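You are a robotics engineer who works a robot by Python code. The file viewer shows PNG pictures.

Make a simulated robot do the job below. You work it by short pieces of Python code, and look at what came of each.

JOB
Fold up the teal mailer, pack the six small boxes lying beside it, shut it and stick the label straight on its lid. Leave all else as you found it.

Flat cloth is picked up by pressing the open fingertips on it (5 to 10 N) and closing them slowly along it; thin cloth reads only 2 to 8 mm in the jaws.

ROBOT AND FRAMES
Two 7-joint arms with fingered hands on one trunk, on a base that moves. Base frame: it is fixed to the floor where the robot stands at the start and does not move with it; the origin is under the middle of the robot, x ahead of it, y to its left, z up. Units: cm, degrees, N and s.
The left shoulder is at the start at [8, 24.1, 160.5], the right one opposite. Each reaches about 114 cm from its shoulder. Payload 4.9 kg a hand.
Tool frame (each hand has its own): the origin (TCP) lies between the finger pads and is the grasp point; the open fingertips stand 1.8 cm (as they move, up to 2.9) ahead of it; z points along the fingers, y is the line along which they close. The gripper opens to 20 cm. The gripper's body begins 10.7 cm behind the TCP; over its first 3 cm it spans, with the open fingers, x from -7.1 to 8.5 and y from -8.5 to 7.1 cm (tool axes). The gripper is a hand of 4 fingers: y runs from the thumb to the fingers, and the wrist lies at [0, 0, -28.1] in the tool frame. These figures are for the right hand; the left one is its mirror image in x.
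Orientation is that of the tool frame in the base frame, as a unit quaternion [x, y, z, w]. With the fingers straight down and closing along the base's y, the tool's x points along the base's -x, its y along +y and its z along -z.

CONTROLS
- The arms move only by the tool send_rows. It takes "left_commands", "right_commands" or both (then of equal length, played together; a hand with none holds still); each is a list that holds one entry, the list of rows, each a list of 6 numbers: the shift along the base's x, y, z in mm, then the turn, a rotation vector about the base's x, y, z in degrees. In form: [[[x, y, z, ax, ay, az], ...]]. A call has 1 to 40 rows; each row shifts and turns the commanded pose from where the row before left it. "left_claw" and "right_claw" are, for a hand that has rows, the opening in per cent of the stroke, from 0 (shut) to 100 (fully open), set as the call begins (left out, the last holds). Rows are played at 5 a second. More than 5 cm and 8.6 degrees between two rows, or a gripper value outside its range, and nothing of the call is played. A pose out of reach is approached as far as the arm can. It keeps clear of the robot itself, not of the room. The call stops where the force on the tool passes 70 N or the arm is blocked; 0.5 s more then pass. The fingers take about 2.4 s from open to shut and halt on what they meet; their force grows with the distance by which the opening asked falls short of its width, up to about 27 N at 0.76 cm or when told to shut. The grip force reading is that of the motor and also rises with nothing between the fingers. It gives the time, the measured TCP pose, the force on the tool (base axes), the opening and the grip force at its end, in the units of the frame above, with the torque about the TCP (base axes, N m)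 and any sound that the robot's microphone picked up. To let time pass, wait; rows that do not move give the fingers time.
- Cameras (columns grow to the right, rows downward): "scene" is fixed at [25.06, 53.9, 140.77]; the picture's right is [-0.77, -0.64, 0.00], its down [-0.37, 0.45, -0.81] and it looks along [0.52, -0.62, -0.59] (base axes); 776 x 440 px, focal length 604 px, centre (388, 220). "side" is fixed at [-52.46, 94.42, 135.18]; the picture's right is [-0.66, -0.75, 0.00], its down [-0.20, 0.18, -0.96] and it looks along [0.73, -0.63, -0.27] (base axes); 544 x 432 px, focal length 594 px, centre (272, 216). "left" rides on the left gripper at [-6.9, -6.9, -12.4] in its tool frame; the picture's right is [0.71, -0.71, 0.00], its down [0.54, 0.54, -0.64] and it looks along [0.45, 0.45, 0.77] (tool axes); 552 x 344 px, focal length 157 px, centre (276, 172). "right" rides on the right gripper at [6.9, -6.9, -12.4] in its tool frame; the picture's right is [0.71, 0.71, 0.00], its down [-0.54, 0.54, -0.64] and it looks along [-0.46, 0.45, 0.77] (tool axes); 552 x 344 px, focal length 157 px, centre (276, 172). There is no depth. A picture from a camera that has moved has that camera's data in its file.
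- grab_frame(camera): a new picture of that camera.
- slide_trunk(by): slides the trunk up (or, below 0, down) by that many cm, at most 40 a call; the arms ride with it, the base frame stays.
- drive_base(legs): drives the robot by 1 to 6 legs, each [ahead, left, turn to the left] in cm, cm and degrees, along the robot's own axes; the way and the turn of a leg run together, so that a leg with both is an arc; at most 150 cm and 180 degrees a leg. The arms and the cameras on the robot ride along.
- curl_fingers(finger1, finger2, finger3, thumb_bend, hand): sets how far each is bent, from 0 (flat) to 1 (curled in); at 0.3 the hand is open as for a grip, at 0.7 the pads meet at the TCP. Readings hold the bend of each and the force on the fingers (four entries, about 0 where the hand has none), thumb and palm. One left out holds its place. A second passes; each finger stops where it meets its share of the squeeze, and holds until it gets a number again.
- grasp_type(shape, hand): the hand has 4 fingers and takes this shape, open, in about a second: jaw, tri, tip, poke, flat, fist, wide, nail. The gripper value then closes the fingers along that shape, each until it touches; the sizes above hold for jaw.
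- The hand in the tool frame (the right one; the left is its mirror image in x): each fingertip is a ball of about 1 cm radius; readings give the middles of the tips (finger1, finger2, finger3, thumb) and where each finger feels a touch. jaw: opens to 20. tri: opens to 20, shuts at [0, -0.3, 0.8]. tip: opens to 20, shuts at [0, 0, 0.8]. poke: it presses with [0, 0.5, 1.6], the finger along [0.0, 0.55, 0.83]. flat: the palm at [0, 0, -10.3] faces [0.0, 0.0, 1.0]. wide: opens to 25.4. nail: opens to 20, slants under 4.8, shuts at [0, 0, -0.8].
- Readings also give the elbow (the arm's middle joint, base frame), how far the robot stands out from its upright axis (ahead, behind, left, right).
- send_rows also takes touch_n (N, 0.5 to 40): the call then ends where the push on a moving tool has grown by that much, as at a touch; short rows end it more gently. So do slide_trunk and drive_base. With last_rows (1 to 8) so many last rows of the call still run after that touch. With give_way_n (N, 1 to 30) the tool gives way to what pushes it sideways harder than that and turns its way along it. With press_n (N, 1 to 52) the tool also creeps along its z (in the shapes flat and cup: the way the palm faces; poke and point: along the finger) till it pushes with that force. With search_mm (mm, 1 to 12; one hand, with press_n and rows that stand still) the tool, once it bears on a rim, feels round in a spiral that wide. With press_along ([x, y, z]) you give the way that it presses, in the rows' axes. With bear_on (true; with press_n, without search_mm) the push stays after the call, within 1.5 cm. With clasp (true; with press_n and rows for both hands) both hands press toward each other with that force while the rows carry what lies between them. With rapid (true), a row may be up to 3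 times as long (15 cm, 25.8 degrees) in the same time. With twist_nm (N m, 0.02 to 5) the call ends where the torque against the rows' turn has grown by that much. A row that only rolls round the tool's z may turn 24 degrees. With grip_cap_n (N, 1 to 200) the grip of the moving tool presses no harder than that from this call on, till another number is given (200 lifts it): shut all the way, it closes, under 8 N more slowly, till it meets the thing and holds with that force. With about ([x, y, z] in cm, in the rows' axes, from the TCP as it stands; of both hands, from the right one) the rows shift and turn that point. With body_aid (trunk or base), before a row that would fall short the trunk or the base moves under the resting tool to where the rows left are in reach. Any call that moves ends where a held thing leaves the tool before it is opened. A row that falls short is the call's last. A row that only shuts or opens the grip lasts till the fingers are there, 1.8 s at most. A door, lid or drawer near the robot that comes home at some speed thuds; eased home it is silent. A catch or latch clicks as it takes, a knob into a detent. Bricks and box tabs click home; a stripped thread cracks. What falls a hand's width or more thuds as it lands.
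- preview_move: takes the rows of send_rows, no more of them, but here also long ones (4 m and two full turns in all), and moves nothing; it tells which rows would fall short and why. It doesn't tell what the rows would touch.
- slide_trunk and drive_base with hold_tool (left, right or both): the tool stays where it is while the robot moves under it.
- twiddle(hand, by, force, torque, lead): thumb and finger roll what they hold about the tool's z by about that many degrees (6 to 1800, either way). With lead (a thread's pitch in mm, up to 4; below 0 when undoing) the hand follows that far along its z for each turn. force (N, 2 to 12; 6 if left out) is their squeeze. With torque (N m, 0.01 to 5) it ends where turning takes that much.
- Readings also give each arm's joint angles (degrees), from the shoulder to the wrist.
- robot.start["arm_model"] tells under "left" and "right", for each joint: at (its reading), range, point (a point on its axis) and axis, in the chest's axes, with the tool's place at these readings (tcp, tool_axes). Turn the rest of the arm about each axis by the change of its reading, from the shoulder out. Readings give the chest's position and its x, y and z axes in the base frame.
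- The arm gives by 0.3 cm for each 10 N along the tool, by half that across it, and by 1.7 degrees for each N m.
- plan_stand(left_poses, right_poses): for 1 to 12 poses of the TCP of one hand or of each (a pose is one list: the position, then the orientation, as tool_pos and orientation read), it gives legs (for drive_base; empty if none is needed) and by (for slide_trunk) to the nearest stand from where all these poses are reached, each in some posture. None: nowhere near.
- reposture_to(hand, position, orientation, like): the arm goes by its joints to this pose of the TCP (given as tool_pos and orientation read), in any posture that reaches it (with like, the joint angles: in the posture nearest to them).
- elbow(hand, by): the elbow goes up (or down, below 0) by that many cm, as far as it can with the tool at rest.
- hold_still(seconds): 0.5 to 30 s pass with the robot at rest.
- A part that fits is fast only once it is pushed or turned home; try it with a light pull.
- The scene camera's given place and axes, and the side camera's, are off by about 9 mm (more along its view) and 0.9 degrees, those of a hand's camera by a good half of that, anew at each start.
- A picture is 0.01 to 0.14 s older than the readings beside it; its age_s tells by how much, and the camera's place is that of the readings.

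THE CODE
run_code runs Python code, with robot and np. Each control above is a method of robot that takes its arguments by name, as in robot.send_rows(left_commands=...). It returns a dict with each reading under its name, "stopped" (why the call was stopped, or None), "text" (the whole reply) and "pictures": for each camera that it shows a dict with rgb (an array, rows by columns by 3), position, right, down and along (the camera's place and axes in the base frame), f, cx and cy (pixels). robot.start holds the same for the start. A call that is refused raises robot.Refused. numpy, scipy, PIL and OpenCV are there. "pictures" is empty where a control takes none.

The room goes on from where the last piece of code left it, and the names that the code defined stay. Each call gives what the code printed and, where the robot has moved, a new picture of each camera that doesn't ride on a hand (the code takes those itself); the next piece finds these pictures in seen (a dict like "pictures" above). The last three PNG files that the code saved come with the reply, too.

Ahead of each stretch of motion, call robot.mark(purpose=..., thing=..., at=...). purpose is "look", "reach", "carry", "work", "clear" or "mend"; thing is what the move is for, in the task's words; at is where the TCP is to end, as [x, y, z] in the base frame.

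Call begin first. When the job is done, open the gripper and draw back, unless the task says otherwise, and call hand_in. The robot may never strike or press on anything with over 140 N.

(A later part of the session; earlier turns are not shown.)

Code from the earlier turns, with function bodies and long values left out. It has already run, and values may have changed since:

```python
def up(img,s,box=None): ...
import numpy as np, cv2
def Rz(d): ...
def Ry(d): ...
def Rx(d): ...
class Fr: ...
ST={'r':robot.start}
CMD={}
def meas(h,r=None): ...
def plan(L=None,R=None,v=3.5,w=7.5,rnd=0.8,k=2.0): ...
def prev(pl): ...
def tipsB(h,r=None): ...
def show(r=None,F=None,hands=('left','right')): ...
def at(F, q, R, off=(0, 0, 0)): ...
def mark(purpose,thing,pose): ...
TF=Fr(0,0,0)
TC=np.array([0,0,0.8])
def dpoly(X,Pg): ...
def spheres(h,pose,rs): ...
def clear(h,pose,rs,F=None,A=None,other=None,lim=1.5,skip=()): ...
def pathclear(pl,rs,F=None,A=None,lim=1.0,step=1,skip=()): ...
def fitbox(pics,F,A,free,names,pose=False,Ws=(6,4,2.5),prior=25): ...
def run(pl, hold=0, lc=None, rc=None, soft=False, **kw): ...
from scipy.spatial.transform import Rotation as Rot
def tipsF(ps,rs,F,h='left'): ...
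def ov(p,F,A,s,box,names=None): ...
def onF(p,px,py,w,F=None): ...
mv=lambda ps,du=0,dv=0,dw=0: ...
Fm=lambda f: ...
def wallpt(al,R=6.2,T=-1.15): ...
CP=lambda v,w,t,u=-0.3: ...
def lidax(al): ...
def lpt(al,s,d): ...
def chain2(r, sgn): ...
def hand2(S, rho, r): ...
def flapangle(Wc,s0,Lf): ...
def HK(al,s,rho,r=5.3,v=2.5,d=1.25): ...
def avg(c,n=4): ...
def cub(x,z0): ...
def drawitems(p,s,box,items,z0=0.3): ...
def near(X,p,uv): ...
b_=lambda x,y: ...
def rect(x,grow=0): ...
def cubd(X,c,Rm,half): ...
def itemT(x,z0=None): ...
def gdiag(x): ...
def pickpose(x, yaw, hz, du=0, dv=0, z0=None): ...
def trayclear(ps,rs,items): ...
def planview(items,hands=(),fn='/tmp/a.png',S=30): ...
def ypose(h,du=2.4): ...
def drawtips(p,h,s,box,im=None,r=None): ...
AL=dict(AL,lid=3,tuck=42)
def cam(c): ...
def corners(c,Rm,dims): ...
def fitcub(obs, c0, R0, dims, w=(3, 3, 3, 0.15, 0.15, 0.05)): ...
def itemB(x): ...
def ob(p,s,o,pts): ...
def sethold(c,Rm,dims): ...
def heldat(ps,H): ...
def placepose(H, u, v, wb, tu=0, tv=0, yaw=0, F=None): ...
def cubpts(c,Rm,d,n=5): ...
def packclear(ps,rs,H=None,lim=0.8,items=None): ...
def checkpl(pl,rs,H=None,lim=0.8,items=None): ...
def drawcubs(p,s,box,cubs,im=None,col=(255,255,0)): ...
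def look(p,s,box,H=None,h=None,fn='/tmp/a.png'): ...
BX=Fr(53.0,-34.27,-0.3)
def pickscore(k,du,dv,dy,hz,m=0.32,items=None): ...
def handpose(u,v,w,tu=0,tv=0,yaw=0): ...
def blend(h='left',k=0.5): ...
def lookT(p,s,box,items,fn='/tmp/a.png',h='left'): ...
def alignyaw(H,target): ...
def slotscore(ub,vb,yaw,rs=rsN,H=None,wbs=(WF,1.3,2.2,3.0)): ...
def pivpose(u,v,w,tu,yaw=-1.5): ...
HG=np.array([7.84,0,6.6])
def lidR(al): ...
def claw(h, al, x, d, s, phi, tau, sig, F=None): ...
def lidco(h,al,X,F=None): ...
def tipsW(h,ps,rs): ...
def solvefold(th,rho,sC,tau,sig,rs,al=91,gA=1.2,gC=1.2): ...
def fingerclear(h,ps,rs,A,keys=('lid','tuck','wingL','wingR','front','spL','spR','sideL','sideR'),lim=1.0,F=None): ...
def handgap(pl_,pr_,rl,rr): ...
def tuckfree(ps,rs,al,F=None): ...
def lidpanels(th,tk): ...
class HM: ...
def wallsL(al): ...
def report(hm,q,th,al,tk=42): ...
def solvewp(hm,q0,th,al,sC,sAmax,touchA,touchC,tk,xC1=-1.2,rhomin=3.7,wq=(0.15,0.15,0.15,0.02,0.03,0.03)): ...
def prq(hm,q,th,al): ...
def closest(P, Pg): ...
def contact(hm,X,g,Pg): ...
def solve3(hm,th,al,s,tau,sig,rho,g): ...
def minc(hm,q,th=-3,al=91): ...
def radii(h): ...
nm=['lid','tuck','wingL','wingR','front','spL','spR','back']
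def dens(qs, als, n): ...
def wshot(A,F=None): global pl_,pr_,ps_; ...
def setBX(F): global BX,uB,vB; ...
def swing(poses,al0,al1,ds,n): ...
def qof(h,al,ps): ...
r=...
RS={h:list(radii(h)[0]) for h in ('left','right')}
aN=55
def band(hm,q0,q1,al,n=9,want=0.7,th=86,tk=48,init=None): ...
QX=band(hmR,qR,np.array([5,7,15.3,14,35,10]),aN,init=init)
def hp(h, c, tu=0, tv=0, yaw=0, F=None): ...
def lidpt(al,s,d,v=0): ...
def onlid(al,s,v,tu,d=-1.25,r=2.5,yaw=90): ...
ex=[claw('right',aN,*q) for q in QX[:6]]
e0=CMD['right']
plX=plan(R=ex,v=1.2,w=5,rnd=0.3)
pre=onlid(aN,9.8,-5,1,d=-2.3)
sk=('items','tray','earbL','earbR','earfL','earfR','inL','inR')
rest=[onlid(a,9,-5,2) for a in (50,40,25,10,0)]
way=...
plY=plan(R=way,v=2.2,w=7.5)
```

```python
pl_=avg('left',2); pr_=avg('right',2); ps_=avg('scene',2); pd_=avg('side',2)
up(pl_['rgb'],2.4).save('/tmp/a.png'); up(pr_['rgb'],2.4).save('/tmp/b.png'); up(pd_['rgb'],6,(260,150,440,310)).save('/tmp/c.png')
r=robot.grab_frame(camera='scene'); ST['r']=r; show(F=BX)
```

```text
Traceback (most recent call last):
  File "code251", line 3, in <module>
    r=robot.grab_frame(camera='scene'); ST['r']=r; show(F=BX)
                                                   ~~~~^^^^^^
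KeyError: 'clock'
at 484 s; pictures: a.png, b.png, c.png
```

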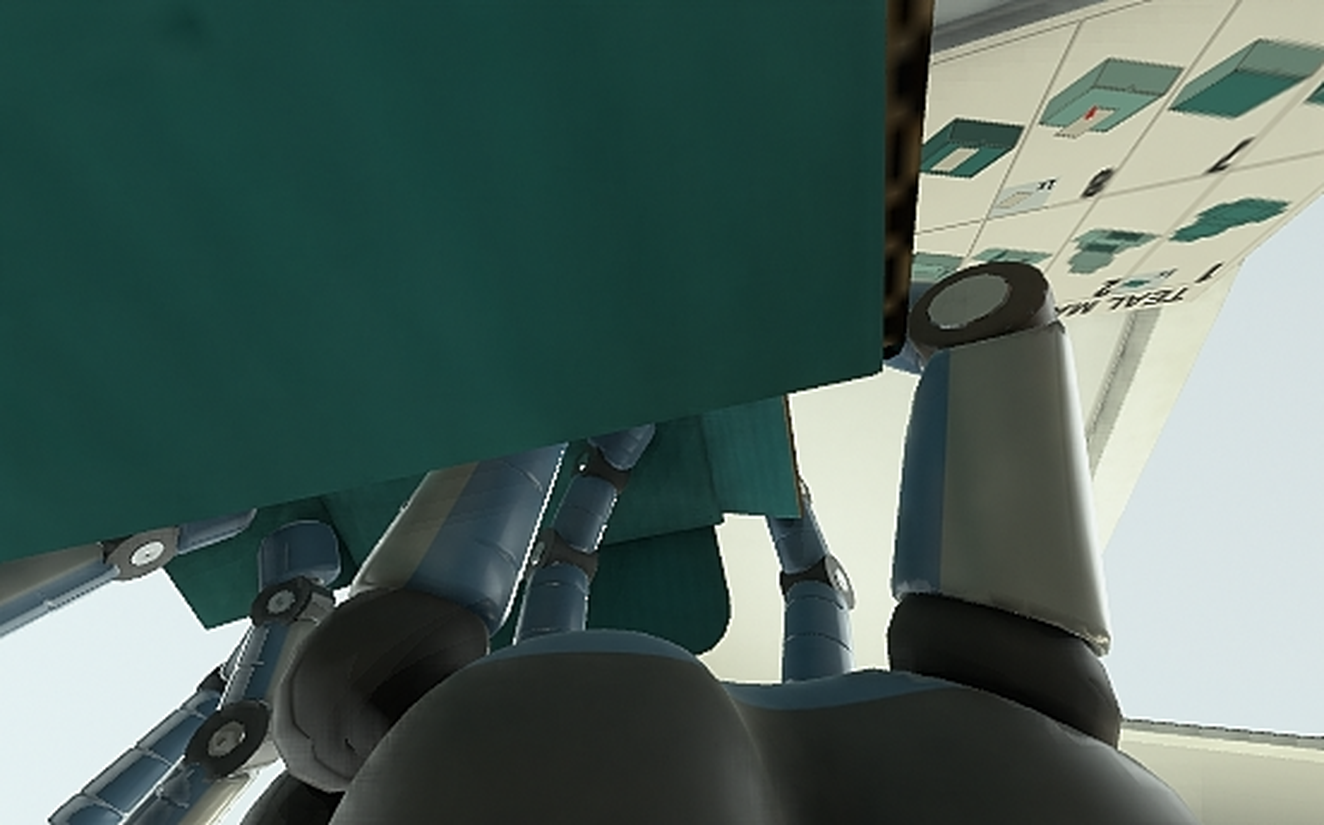

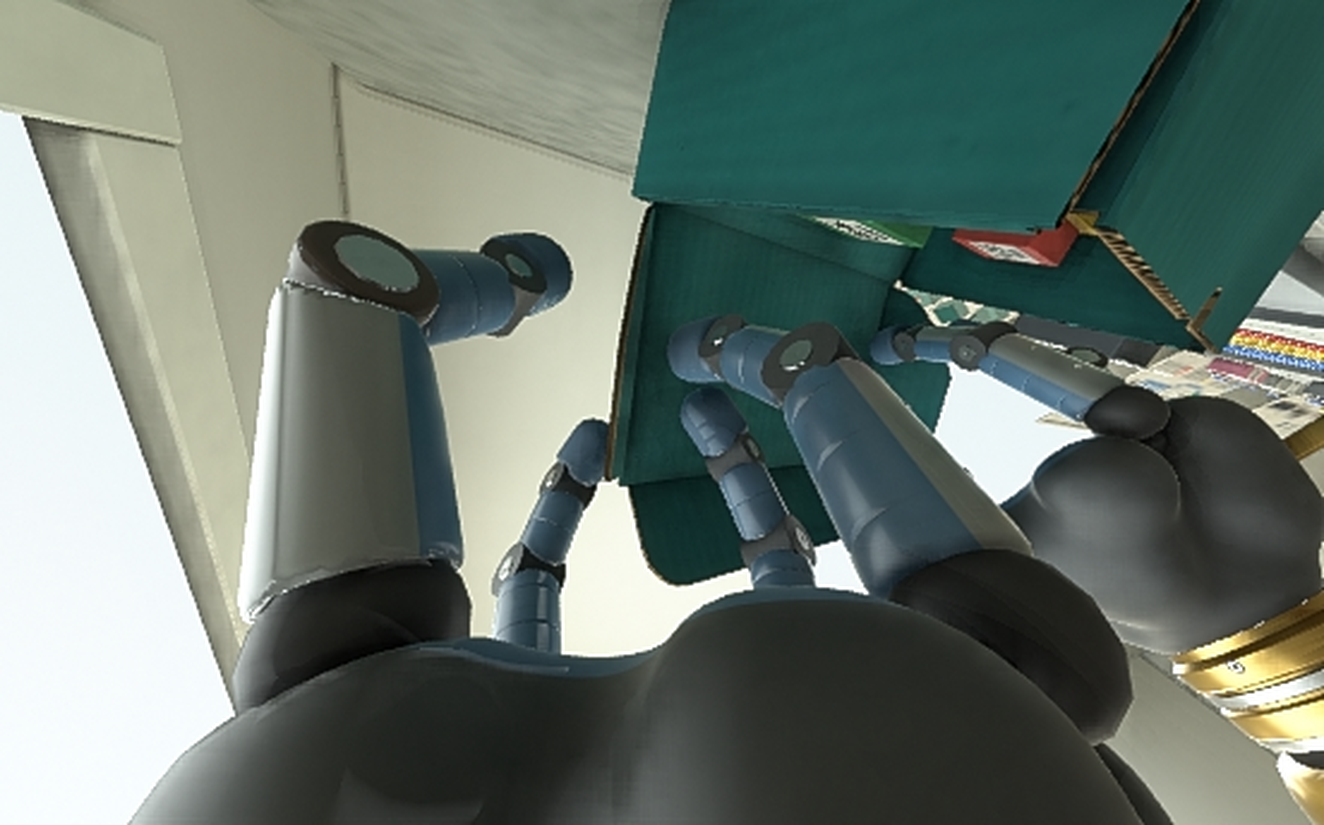

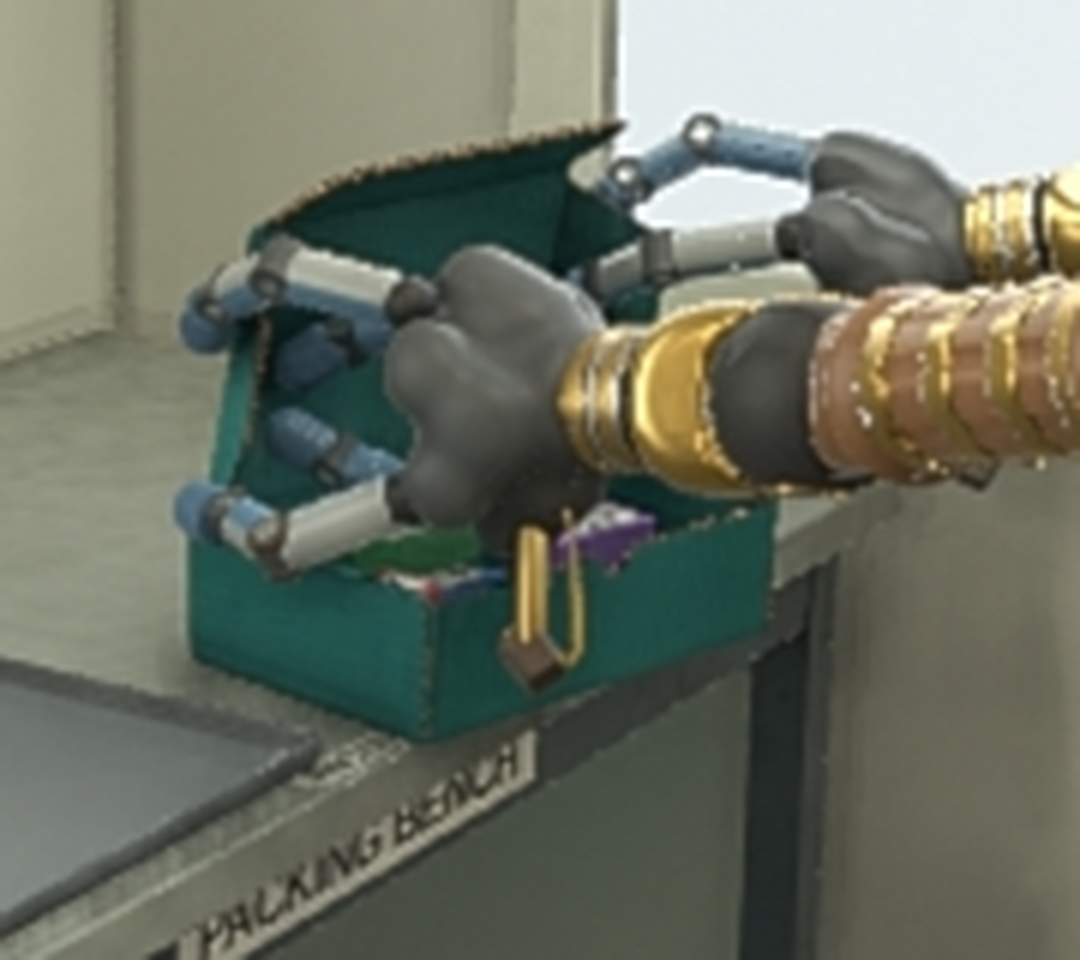

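```python
up(ps_['rgb'],5,(450,70,680,310)).save('/tmp/a.png')
ps2=avg('scene',2)
print(np.abs(ps2['rgb']-ps_['rgb'])[70:310,450:680].mean())
c1=onF(ps_,400+310/3.5,20+832/3.5,0,TF); c2=onF(ps_,400+628/3.5,20+975/3.5,0,TF); print(c1,c2)
d=c1-c2; hd=np.degrees(np.arctan2(d[1],d[0])); m=(c1+c2)/2+11.6*np.array([np.sin(np.radians(hd)),-np.cos(np.radians(hd)),0]); print(hd,m,np.linalg.norm(d))
F0=Fr(m[0],m[1],hd); A1=dict(AL,lid=16,wingL=55,wingR=60,tuck=48)
ov(ps_,F0,A1,5,(450,70,680,310),nm+['sideL']).save('/tmp/a.png')
ov(pl_,F0,A1,2.4,(0,0,552,344),nm+['sideL','sideR']).save('/tmp/b.png'); ov(pr_,F0,A1,2.4,(0,0,552,344),nm+['sideL','sideR']).save('/tmp/c.png')
```

```text
0.5849969806763285
[ 5.70391999e+01 -2.54751833e+01 -1.42108547e-14] [ 4.21896029e+01 -2.25337198e+01  1.42108547e-14]
-11.204322306461012 [ 47.36042449 -35.38336136   0.        ] 15.138122071239872
at 484 s; pictures: a.png, b.png, c.png
```

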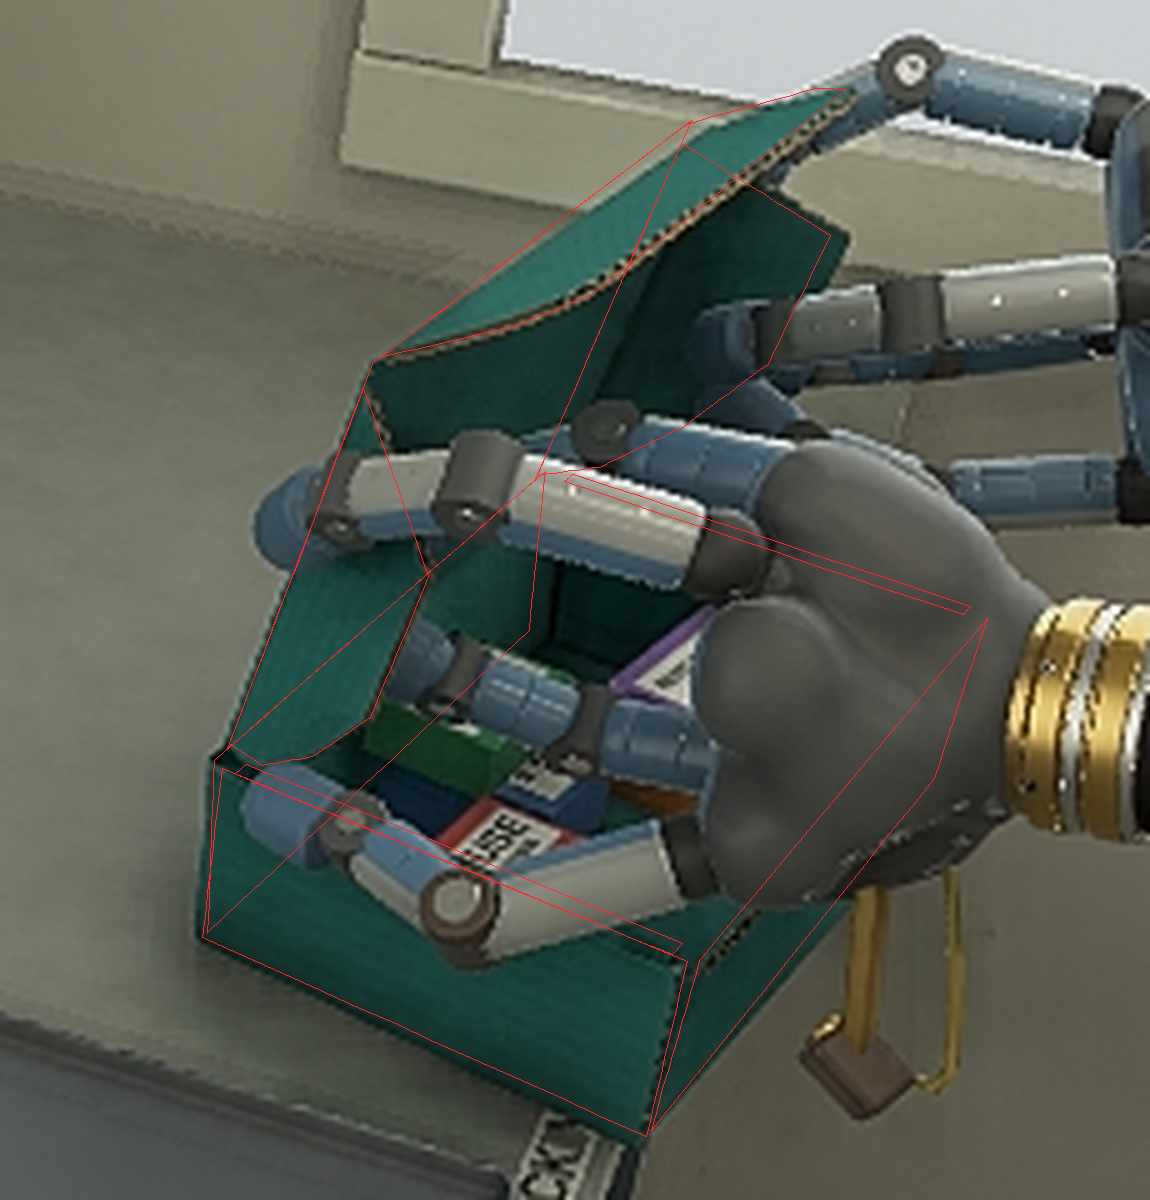

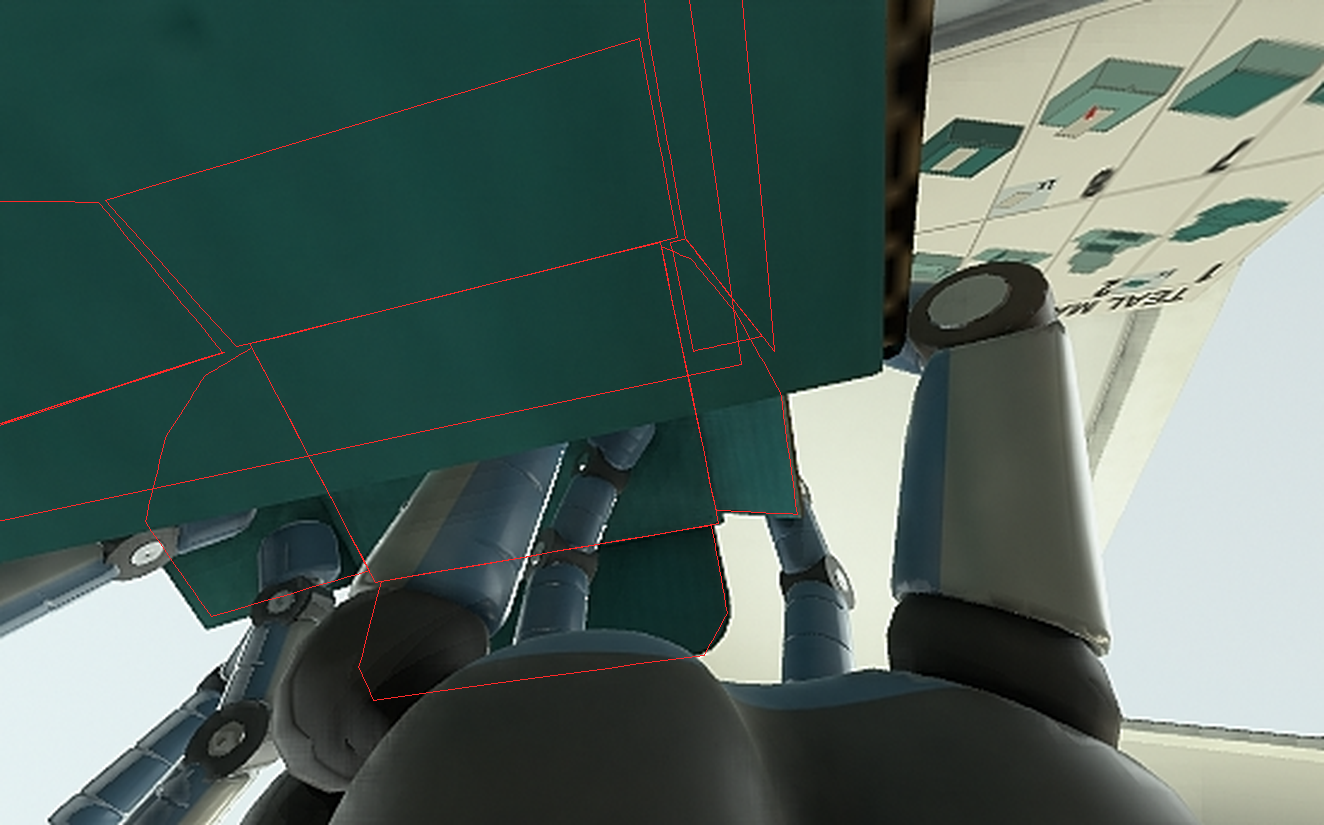

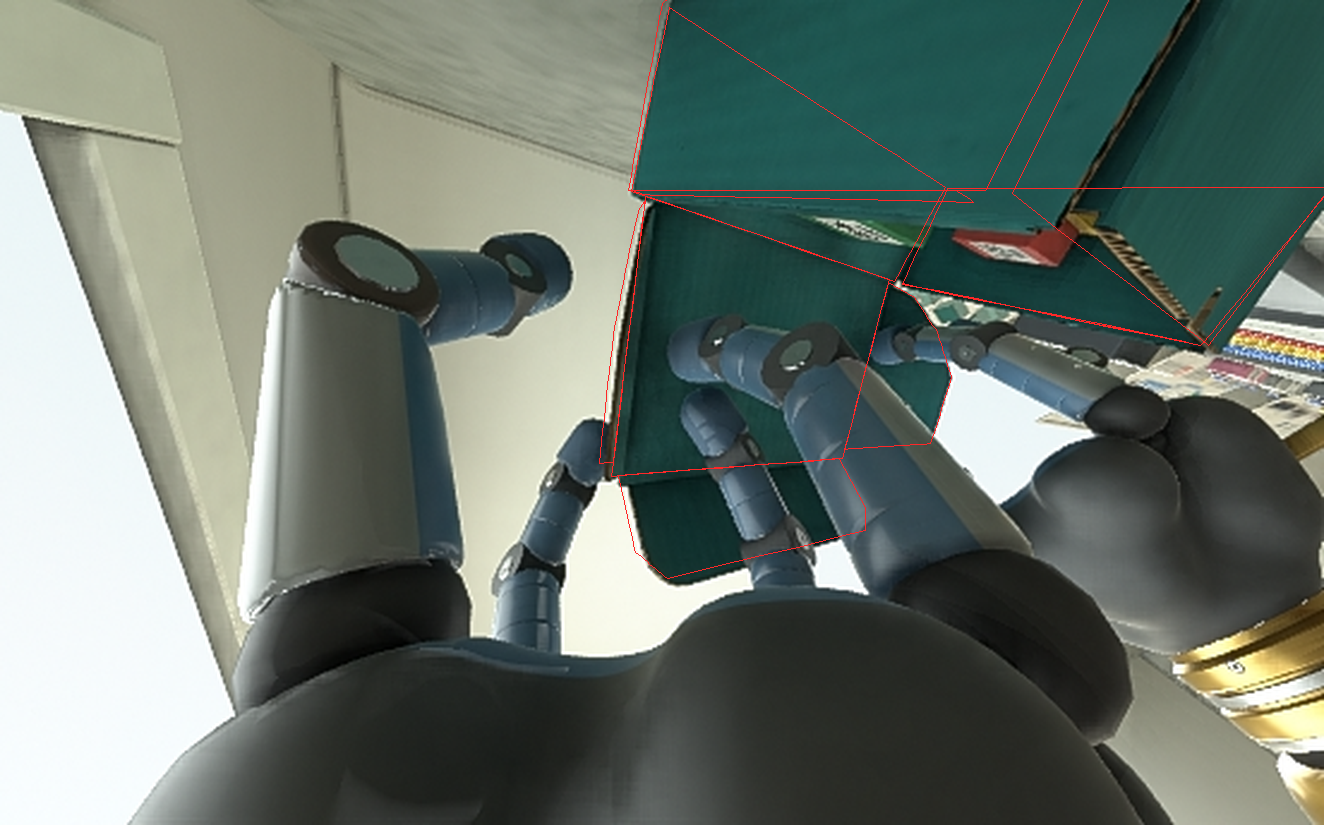

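```python
r=robot.hold_still(seconds=0.5); ST['r']=r
pl_=avg('left',3); pr_=avg('right',3); ps_=avg('scene',3)
F2,A2=fitbox([pl_,pr_,ps_],Fr(47.1,-35.2,-12.5),dict(A1,lid=17),['lid','wingL','wingR','tuck'],['wingL','wingR','tuck','sideL','sideR','lid'],pose=True,Ws=(6,4,2.5))
show(F=F2)
ov(ps_,F2,A2,5,(450,70,680,310),nm+['sideL']).save('/tmp/a.png')
ov(pl_,F2,A2,2.4,(0,0,552,344),nm+['sideL','sideR']).save('/tmp/b.png'); ov(pr_,F2,A2,2.4,(0,0,552,344),nm+['sideL','sideR']).save('/tmp/c.png')
for h in ('left','right'):
    RS[h]=list(radii(h)[0]); print(h,RS[h],lidco(h,94-A2['lid'],tipsB(h),F2).round(1).tolist()); print(clear(h,meas(h),RS[h],F2,A2,lim=3,skip=sk))
print(F2.inv(pl_['position']),F2.inv(pr_['position']))
```

```text
fit {'lid': (16.0, 0.3), 'wingL': (50.6, 4.2), 'wingR': (57.9, 1.1), 'tuck': (43.0, 2.0), 'a': (47.3, 0.1), 'b': (-35.1, 0.1), 'h': (-12.4, 0.2)} 91 0.54
t 484.8 stopped None | chest [-0.78, -28.65, 158.65] [('left_touch', [None, None, [6.21, 0.66, -2.19], None])]
  left tcp [ 3.56  9.43 12.56] err [ 0.02 -0.17 -0.03] 0.3 F [-0.4  1.4 -0.1] M [-0.03 -0.01  0.  ] w 4.9 ff [0.0, 0.0, 1.1, 0.0, 0.0, 0.0]
     tips [[4.2, 8.7, 11.2], [4.7, 7.4, 13.8], [5.1, 12.0, 16.6], [3.3, 14.7, 9.1]] q [-17, -15, -14, 87, -105, -24, 50] elbowT [-7. -2. 35.]
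  right tcp [  1.55 -11.    13.83] err [ 0.15 -0.03  0.05] 0.1 F [-0.1  0.2  0.2] M [0.01 0.02 0.03] w 4.94 ff [0.2, 0.1, 0.0, 0.0, 0.0, 0.1]
     tips [[1.7, -10.1, 12.4], [1.7, -8.6, 14.8], [4.5, -12.6, 17.8], [3.6, -16.0, 10.5]] q [-17, -31, 6, 103, -9, 3, -47] elbowT [-17. -58.  38.]
left [np.float64(1.5), np.float64(2.51), np.float64(4.91), np.float64(6.21)] [[-1.7, 2.6, 5.2], [-3.0, 1.5, 7.7], [1.6, 0.6, 10.3], [4.3, 3.9, 3.4]]
{'lid': (0.4, 'f2tip'), 'wingL': (-0.8, 'f3mid'), 'front': (1.6, 'body'), 'sideL': (2.1, 'cam'), 'spL': (2.2, 'body')}
right [np.float64(1.45), np.float64(2.5), np.float64(5.09), np.float64(6.25)] [[-0.3, 4.8, 6.9], [-1.8, 4.3, 9.3], [2.2, 1.0, 11.6], [5.6, 3.3, 4.7]]
{'lid': (1.3, 'f3tip'), 'tuck': (2.8, 'f3dist'), 'wingR': (0.2, 'f3tip'), 'front': (3.0, 'f1prox'), 'sideR': (2.5, 'f1mid'), 'spR': (2.4, 'f1mid')}
[-10.41542558  10.31568306   5.4814505 ] [-10.69723325 -19.08938482   8.66491466]
at 485 s; pictures: scene, side, a.png, b.png, c.png
```

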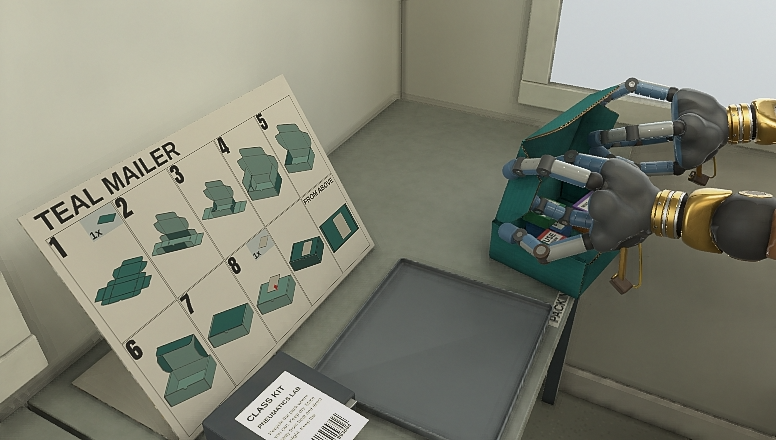

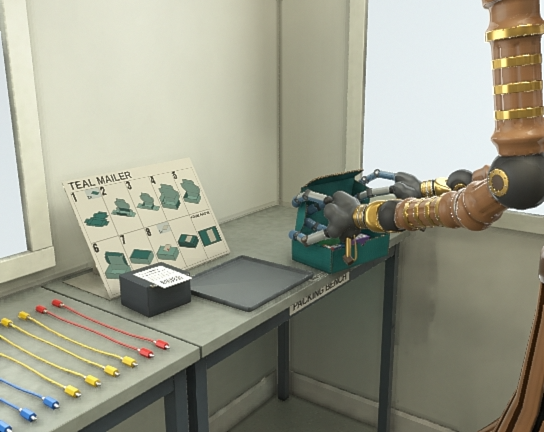

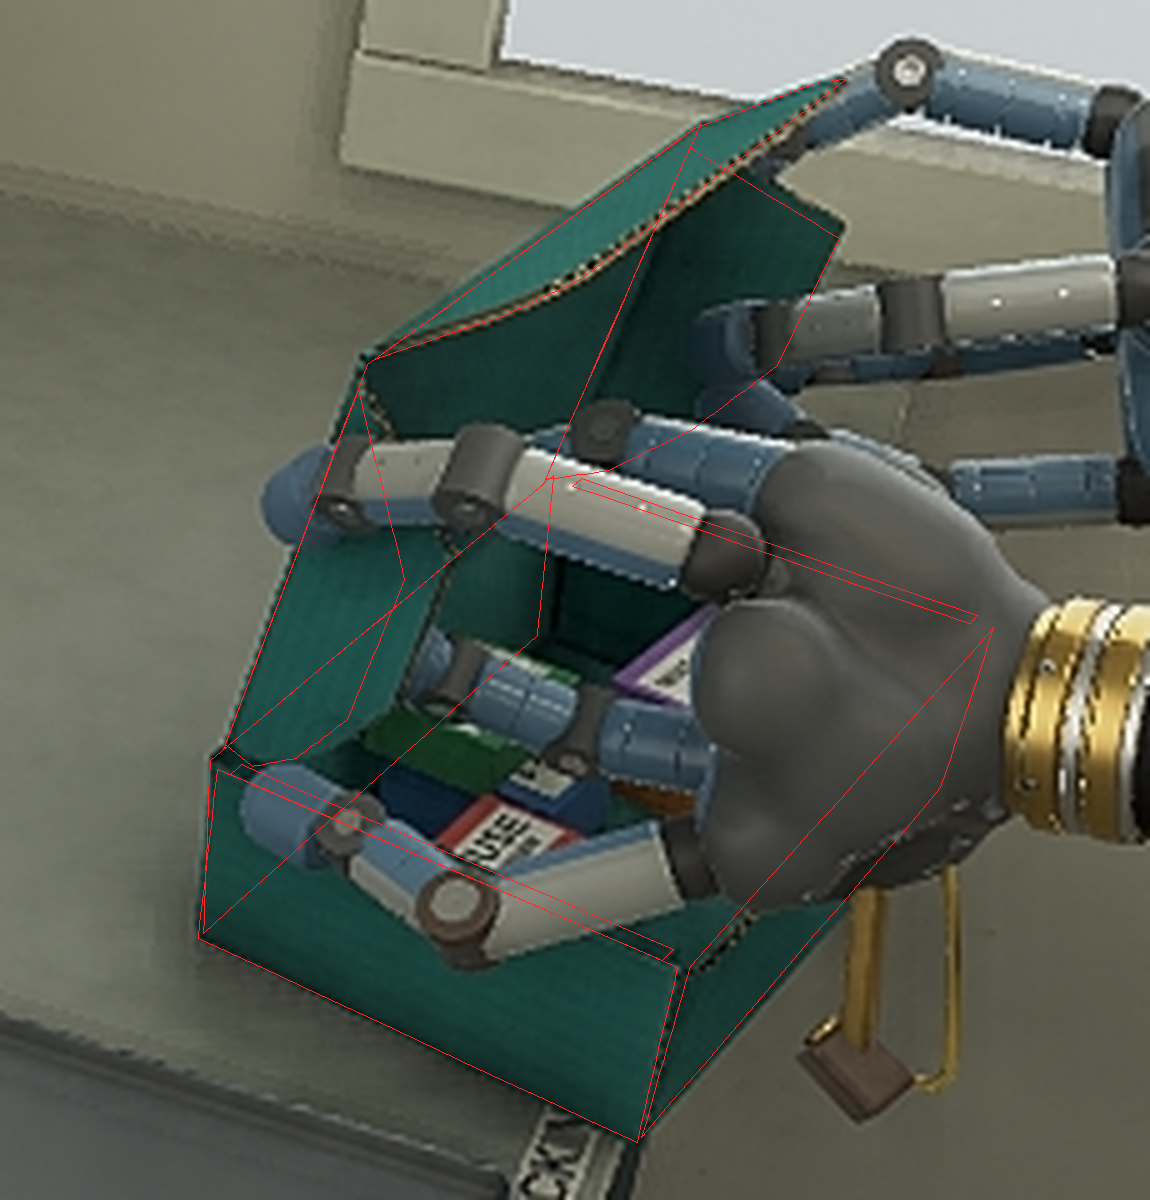

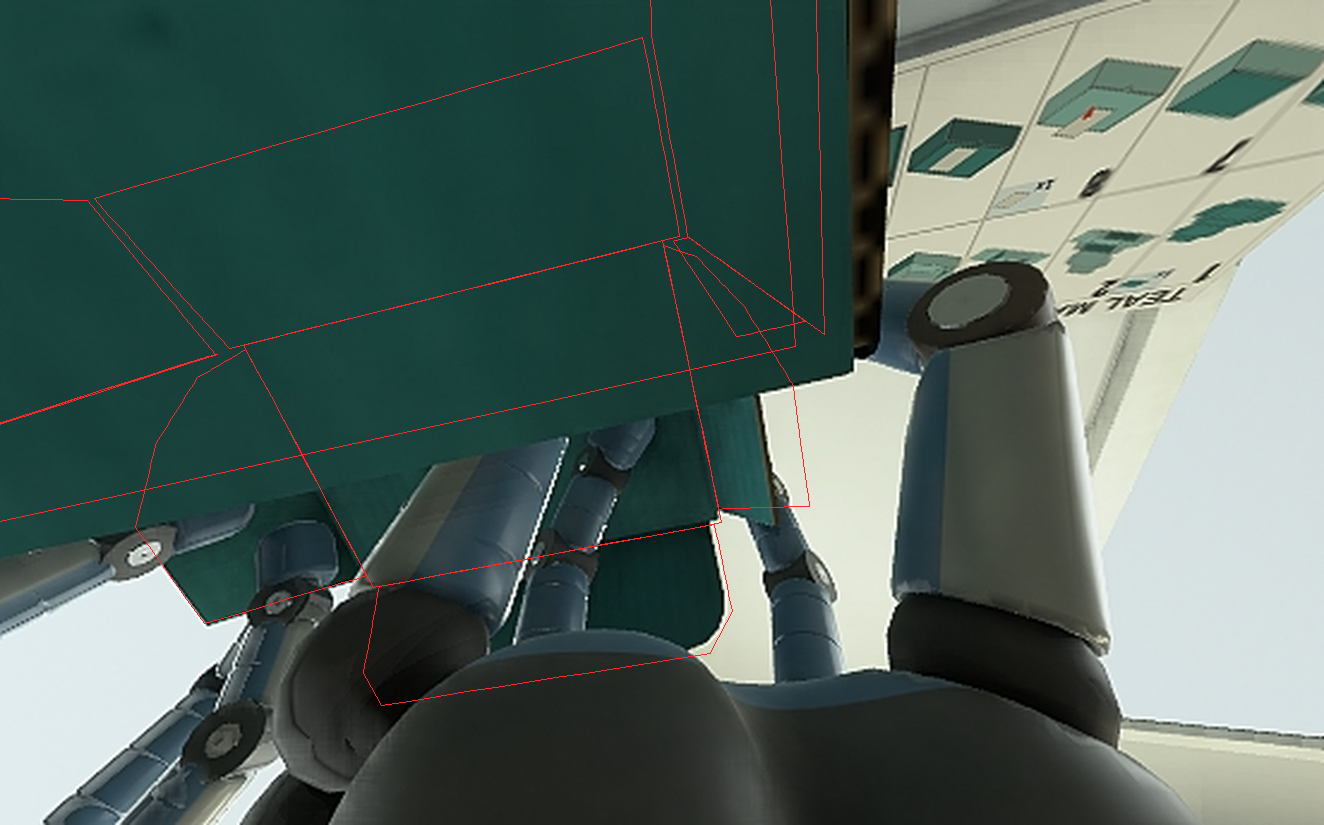

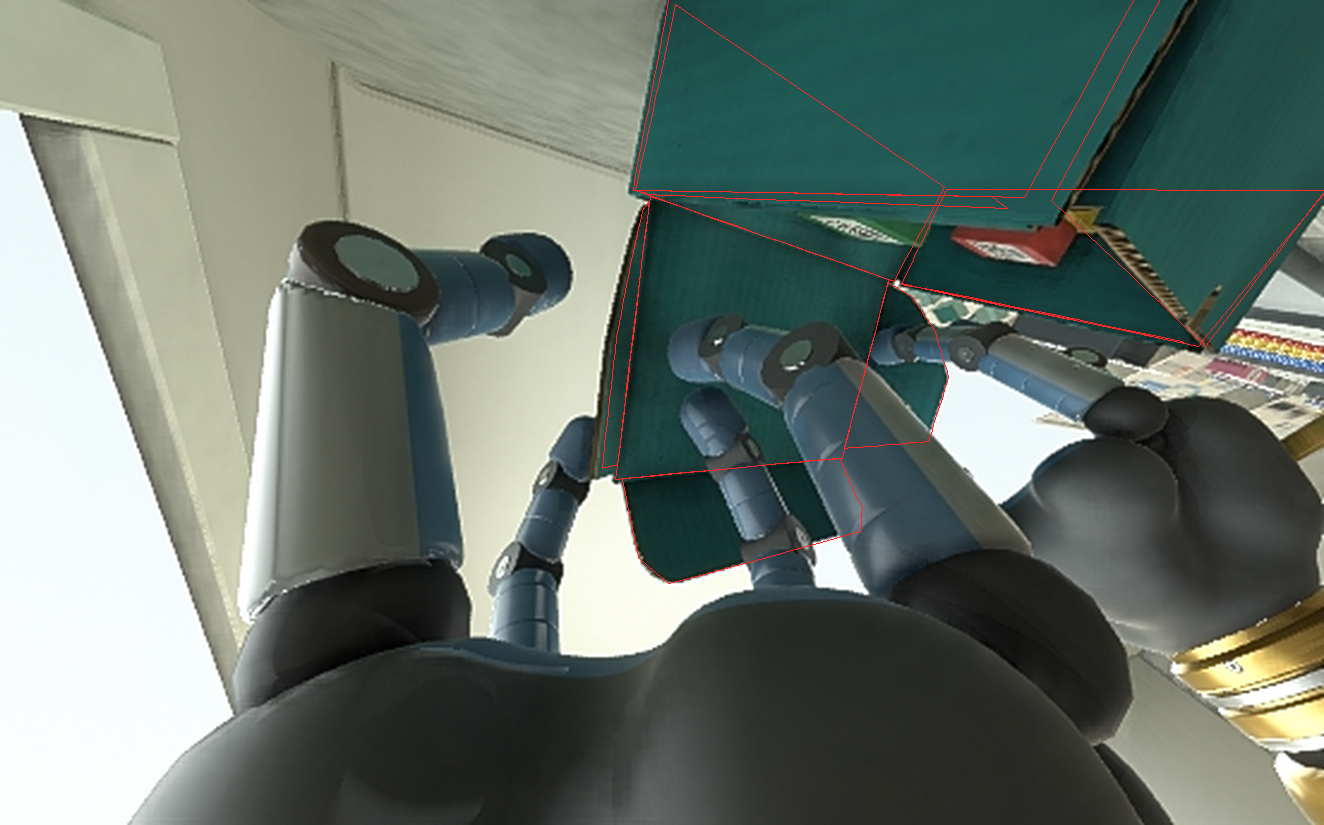

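```python
setBX(Fr(47.3,-35.1,-12.4)); AL.update(lid=15.5,wingL=54,wingR=54,tuck=45)
for r3 in (8,9.5):
  for h in ('left','right'):
    rs=list(RS[h]); rs[2]=r3; p,R=CMD[h]; m=1 if h=='left' else -1
    print(h,r3,'axis',(BX.R.T@R[:,2]).round(2),tipsF((p,R),rs,BX,h).round(1).tolist())
    for dv,dw in ((0.25,0.25),(0.4,0.3),(0.55,0.35)):
        out=[]
        for t in (0,1.5,3,4.5,6,8,10):
            ps=mv((p,R),-t,m*dv*t,dw*t); best={}
            for wa in (48,60):
                c=clear(h,ps,rs,BX,dict(AL,wingL=wa,wingR=wa),lim=1.5,skip=sk)
                for k,v in c.items():
                    if k not in best or v[0]<best[k][0]: best[k]=v
            out.append(min(((v[0],k,v[1]) for k,v in best.items()),default=None))
        print('  ',dv,dw,out)
```

```text
left 8 axis [ 0.98  0.07 -0.2 ] [[4.1, 8.8, 11.2], [4.7, 7.6, 13.7], [5.3, 14.0, 19.1], [3.2, 14.9, 9.2]]
   0.25 0.25 [(0.6, 'lid', 'f2tip'), (1.1, 'wingL', 'f3dist'), (1.4, 'wingL', 'f3tip'), None, None, None, None]
   0.4 0.3 [(0.6, 'lid', 'f2tip'), (1.3, 'wingL', 'f3dist'), None, None, None, None, None]
   0.55 0.35 [(0.6, 'lid', 'f2tip'), None, None, None, None, None, None]
right 8 axis [ 0.88  0.39 -0.27] [[1.5, -10.1, 12.4], [1.5, -8.6, 14.8], [5.5, -13.6, 20.2], [3.5, -15.9, 10.5]]
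   0.25 0.25 [(1.2, 'wingR', 'thtip'), (1.4, 'wingR', 'thtip'), None, None, None, None, None]
   0.4 0.3 [(1.2, 'wingR', 'thtip'), None, None, None, None, None, None]
   0.55 0.35 [(1.2, 'wingR', 'thtip'), None, None, None, None, None, None]
left 9.5 axis [ 0.98  0.07 -0.2 ] [[4.1, 8.8, 11.2], [4.7, 7.6, 13.7], [5.5, 14.8, 20.3], [3.2, 14.9, 9.2]]
   0.25 0.25 [(0.6, 'lid', 'f2tip'), (1.4, 'wingL', 'thtip'), None, None, None, None, None]
   0.4 0.3 [(0.6, 'lid', 'f2tip'), None, None, None, None, None, None]
   0.55 0.35 [(0.6, 'lid', 'f2tip'), None, None, None, None, None, None]
right 9.5 axis [ 0.88  0.39 -0.27] [[1.5, -10.1, 12.4], [1.5, -8.6, 14.8], [6.1, -14.2, 21.4], [3.5, -15.9, 10.5]]
   0.25 0.25 [(1.2, 'wingR', 'thtip'), (1.4, 'wingR', 'thtip'), None, None, None, None, None]
   0.4 0.3 [(1.2, 'wingR', 'thtip'), None, None, None, None, None, None]
   0.55 0.35 [(1.2, 'wingR', 'thtip'), None, None, None, None, None, None]
at 485 s; pictures: none, as the robot has not moved
```

```python
rV=5.5
def vg(h,al,s,xw,tu,sig,yaw,dl=-1.2,F=None,r=None):
    F=F or BX; m=1 if h=='left' else -1; r=r or rV
    ps=hp(h,[0,0,0],tu,m*sig,-m*yaw,F); T=F.inv(tipsW(h,ps,r))
    tgt=lidpt(al,s,dl); sh=np.array([tgt[0]-T[1][0],m*(10.4+xw)-T[0][1],tgt[2]-T[1][2]])
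    return ps[0]+F.R@sh,ps[1]
def wingang(h,ps,al,F=None,r=None):
    F=F or BX; X,rad,N=spheres(h,ps,[r or rV]*4); L=lidco(h,al,X,F); m=np.array([n.startswith('f1') for n in N])
    for th in np.arange(110,30,-1.):
        d=dpoly(L[m],lidpanels(th,45)[0])-rad[m]-0.15
        if d.min()<0 and th<110: return th,np.array(N)[m][d.argmin()]
    return None
FT=Fr(56.5,-35.5,0)
for al,s,xw,tu,sig,yaw,dl in [(80,10,5,2,10,45,-2),(80,10,3.5,2,10,45,-1.8),(80,9.5,2,2,10,45,-1.5),(80,9,0.8,2,10,45,-1.3),(80,9,0.8,-3,10,45,-1.3),(80,9,0.8,2,15,45,-1.3),(70,8.5,0.8,8,10,45,-1.2),(60,8,0.8,14,10,45,-1.2),(50,7.5,0.8,17,10,45,-1.2),(42,7.3,0.9,14,10,45,-1.2),(31,7.2,1.8,8,8,45,-1.2),(15,7.2,1.8,3,0,45,-1.2),(0,7.2,1.8,0,-3,45,-1.2)]:
    ps=vg('left',al,s,xw,tu,sig,yaw,dl,FT); A=dict(AL,lid=94-al,wingL=110,wingR=110,tuck=47)
    print(al,xw,tu,sig,lidco('left',al,tipsW('left',ps,rV),FT)[:2].round(1).tolist(),wingang('left',ps,al,FT),fingerclear('left',ps,[rV]*4,A,keys=('lid','tuck','front','spL'),lim=1.0,F=FT),handgap(ps,vg('right',al,s,xw,tu,sig,yaw,dl,FT),[rV]*4,[rV]*4)[0])
```

```text
80 5 2 10 [[5.0, 3.6, 9.8], [-0.4, -2.0, 10.0]] (np.float64(46.0), np.str_('f1dist')) {'lid-f2tip': 0.85} 14.3
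80 3.5 2 10 [[3.5, 3.8, 9.8], [-1.9, -1.8, 10.0]] (np.float64(62.0), np.str_('f1dist')) {'lid-f2tip': 0.65} 11.3
80 2 2 10 [[2.0, 4.1, 9.3], [-3.4, -1.5, 9.5]] (np.float64(78.0), np.str_('f1dist')) {'lid-f2tip': 0.35, 'tuck-f2mid': 0.89} 8.3
80 0.8 2 10 [[0.8, 4.3, 8.8], [-4.6, -1.3, 9.0]] (np.float64(94.0), np.str_('f1tip')) {'lid-f2tip': 0.15, 'tuck-f2mid': 0.77} 5.9
80 0.8 -3 10 [[0.8, 4.2, 9.3], [-4.7, -1.3, 9.0]] (np.float64(94.0), np.str_('f1tip')) {'lid-f2tip': 0.15} 5.7
80 0.8 2 15 [[0.8, 4.4, 8.4], [-4.5, -1.3, 9.0]] (np.float64(94.0), np.str_('f1tip')) {'lid-f2tip': 0.15, 'tuck-f2mid': 0.8} 7.2
70 0.8 8 10 [[0.8, 4.5, 8.8], [-4.5, -1.2, 8.5]] (np.float64(94.0), np.str_('f1tip')) {'lid-f2tip': 0.05} 6.1
60 0.8 14 10 [[0.8, 4.6, 8.7], [-4.4, -1.2, 8.0]] (np.float64(94.0), np.str_('f1tip')) {'lid-f2tip': 0.05} 6.2
50 0.8 17 10 [[0.8, 4.5, 8.9], [-4.3, -1.2, 7.5]] (np.float64(94.0), np.str_('f1tip')) {'lid-f2tip': 0.05} 6.3
42 0.9 14 10 [[0.9, 4.1, 9.8], [-4.3, -1.2, 7.3]] (np.float64(93.0), np.str_('f1tip')) {'lid-f2tip': 0.05, 'tuck-f1prox': 0.97} 6.4
31 1.8 8 8 [[1.8, 2.9, 11.1], [-3.5, -1.2, 7.2]] (np.float64(77.0), np.str_('f1tip')) {'lid-f2tip': 0.05} 7.5
15 1.8 3 0 [[1.8, 0.5, 12.4], [-3.7, -1.2, 7.2]] (np.float64(53.0), np.str_('f1tip')) {'lid-f1dist': 0.6, 'lid-f2tip': 0.06} 5.5
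0 1.8 0 -3 [[1.8, -1.5, 12.7], [-3.7, -1.2, 7.2]] None {'lid-f2tip': 0.06, 'spL-f1tip': 0.46, 'spL-f3tip': 0.46} 4.9
at 485 s; pictures: none, as the robot has not moved
```

```python
blend('left',0.5); blend('right',0.5)
rsx={h:[RS[h][0],RS[h][1],9.5,RS[h][3]] for h in RS}
EL=mv(CMD['left'],-7,3.2,2.3); ER=mv(CMD['right'],-8,-2.2,2.3)
plE=plan(L=[EL],R=[ER],v=1.8)
def pushpose(F,du,w=3.8,v=-1.5,tilt=60):
    # near pair of the right hand on the front wall
    c=np.array([-7.39-0.25-1.15+du,v,w])+0.707*rV*np.array([np.cos(np.radians(tilt)),0,np.sin(np.radians(tilt))])
    return hp('right',c,tilt,0,0,F)
P0=pushpose(BX,-1.5)
SL=vg('left',80,10.5,9,4,10,51,-3.0,FT)
print(TF.inv(P0[0]).round(1),TF.inv(SL[0]).round(1),TF.inv(EL[0]).round(1),TF.inv(ER[0]).round(1))
wayL=[hp('left',[-5.5,17,17],62,9,-25),hp('left',[-1,22.5,19],42,10,-35),hp('left',[6.5,23.5,19.5],20,10,-45),SL]
wayR=[hp('right',[-11,-12,15.5],70,-5,15),hp('right',[-12,-6.5,12],64,-2,6),hp('right',[-10.3,-2.3,8.2],60,0,0),P0]
sv=dict(CMD); CMD.update(left=EL,right=ER); plF=plan(L=wayL,R=wayR,v=2.4,w=7); CMD.update(sv)
print(len(plE['left']),len(plF['left']))
pathclear(plE,rsx,BX,AL,lim=1.2,skip=sk)
print('--')
for i in range(len(plF['left'])):
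    f=min(1,(i+1)/5)
    for h,o in (('left','right'),('right','left')):
        g=lambda k:np.array(rsx[k])*(1-f)+rV*f
        c=clear(h,plF[h][i],g(h),BX,AL,other=(plF[o][i],g(o)),lim=2.0,skip=sk)
        if c: print(i,h[0],c)
```

```text
[ 38.2 -34.6   7.6] [ 66.  -16.5  17.3] [ 46.6 -21.9  14.9] [ 38.1 -46.6  16.1]
7 15
0 l {'lid': (1.0, 'f2tip'), 'wingL': (1.1, 'thtip')}
--
14 r {'front': (1.7, 'f1tip')}
at 485 s; pictures: none, as the robot has not moved
```

```python
def pushpath(F0,F1,n=9):
    out=[]; a,b,h=F0.a,F0.b,F0.h; L=(F1.a-F0.a)
    for i in range(1,n+1):
        h=F0.h+(F1.h-F0.h)*min(1,i/n/0.85); a+=L/n; b+=L/n*np.tan(np.radians(h))
        out.append(Fr(a,b,h))
    return out
Fs=pushpath(BX,Fr(56.5,0,0)); print([(round(f.a,1),round(f.b,1),round(f.h,1)) for f in Fs])
pp=[pushpose(BX,-0.4)]+[pushpose(f,0) for f in Fs]
for f,ps in zip(Fs[::4],pp[1::4]): print(clear('right',ps,[rV]*4,f,AL,other=(SL,[rV]*4),lim=2.5,skip=sk), clear('left',SL,[rV]*4,f,AL,lim=3,skip=sk))
FT=Fs[-1]
chain={'left':plE['left'][2::2]+plF['left'][::2]+[SL]*3+[SL,SL,SL,vg('left',80,9,0.8,2,10,51,-1.3,FT),vg('left',50,7.5,0.8,17,10,51,-1.2,FT),vg('left',31,7.2,1.6,8,8,51,-1.2,FT)],
       'right':plE['right'][2::2]+plF['right'][::2]+pp[1::4]+[hp('right',[-11,-10,13],50,-5,15,FT),hp('right',[-4,-20,18],30,-8,35,FT),vg('right',80,10.5,7,4,10,51,-3,FT),vg('right',80,9,0.8,2,10,51,-1.3,FT),vg('right',50,7.5,0.8,17,10,51,-1.2,FT),vg('right',31,7.2,1.6,8,8,51,-1.2,FT)]}
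print(prev(chain))
```

```text
[(48.3, np.float64(-35.3), -10.8), (49.3, np.float64(-35.5), -9.2), (50.4, np.float64(-35.6), -7.5), (51.4, np.float64(-35.7), -5.9), (52.4, np.float64(-35.8), -4.3), (53.4, np.float64(-35.8), -2.7), (54.5, np.float64(-35.8), -1.1), (55.5, np.float64(-35.8), 0.0), (56.5, np.float64(-35.8), 0.0)]
{'front': (0.2, 'f1tip')} {}
{'front': (0.2, 'thtip')} {}
{'front': (0.2, 'thtip')} {'lid': (3.0, 'f2mid'), 'wingL': (3.0, 'f2mid')}
preview 20 rows: left hand would fall short: row 9, 10, 11, 12, 13, 14, 15, 16, 17, 18 (row 9: joint 1 at its end (1 is at the shoulder); short by 2.6 cm and 7.0 degrees; another posture of the arm reaches the last pose; with body_aid the robot looks for a place from which the rows are in reach)
right hand would fall short: row 16, 17, 18, 19, 20 (row 16: joint 5, 7 at its end (1 is at the shoulder); short by 10.1 cm and 20.0 degrees; another posture of the arm reaches the last pose; with body_aid the robot looks for a place from which the rows are in reach)
left fingertips at the last pose, as now bent (base frame): [[61.7, -11.9, 90.3], [63.4, -14.1, 91.0], [67.9, -11.5, 91.4], [62.5, -5.5, 89.9]]
right fingertips at the last pose, as now bent (base frame): [[66.5, -34.3, 90.3], [67.2, -31.5, 90.9], [72.6, -32.4, 91.3], [69.8, -39.7, 89.8]]
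None
at 485 s; pictures: scene, side
```

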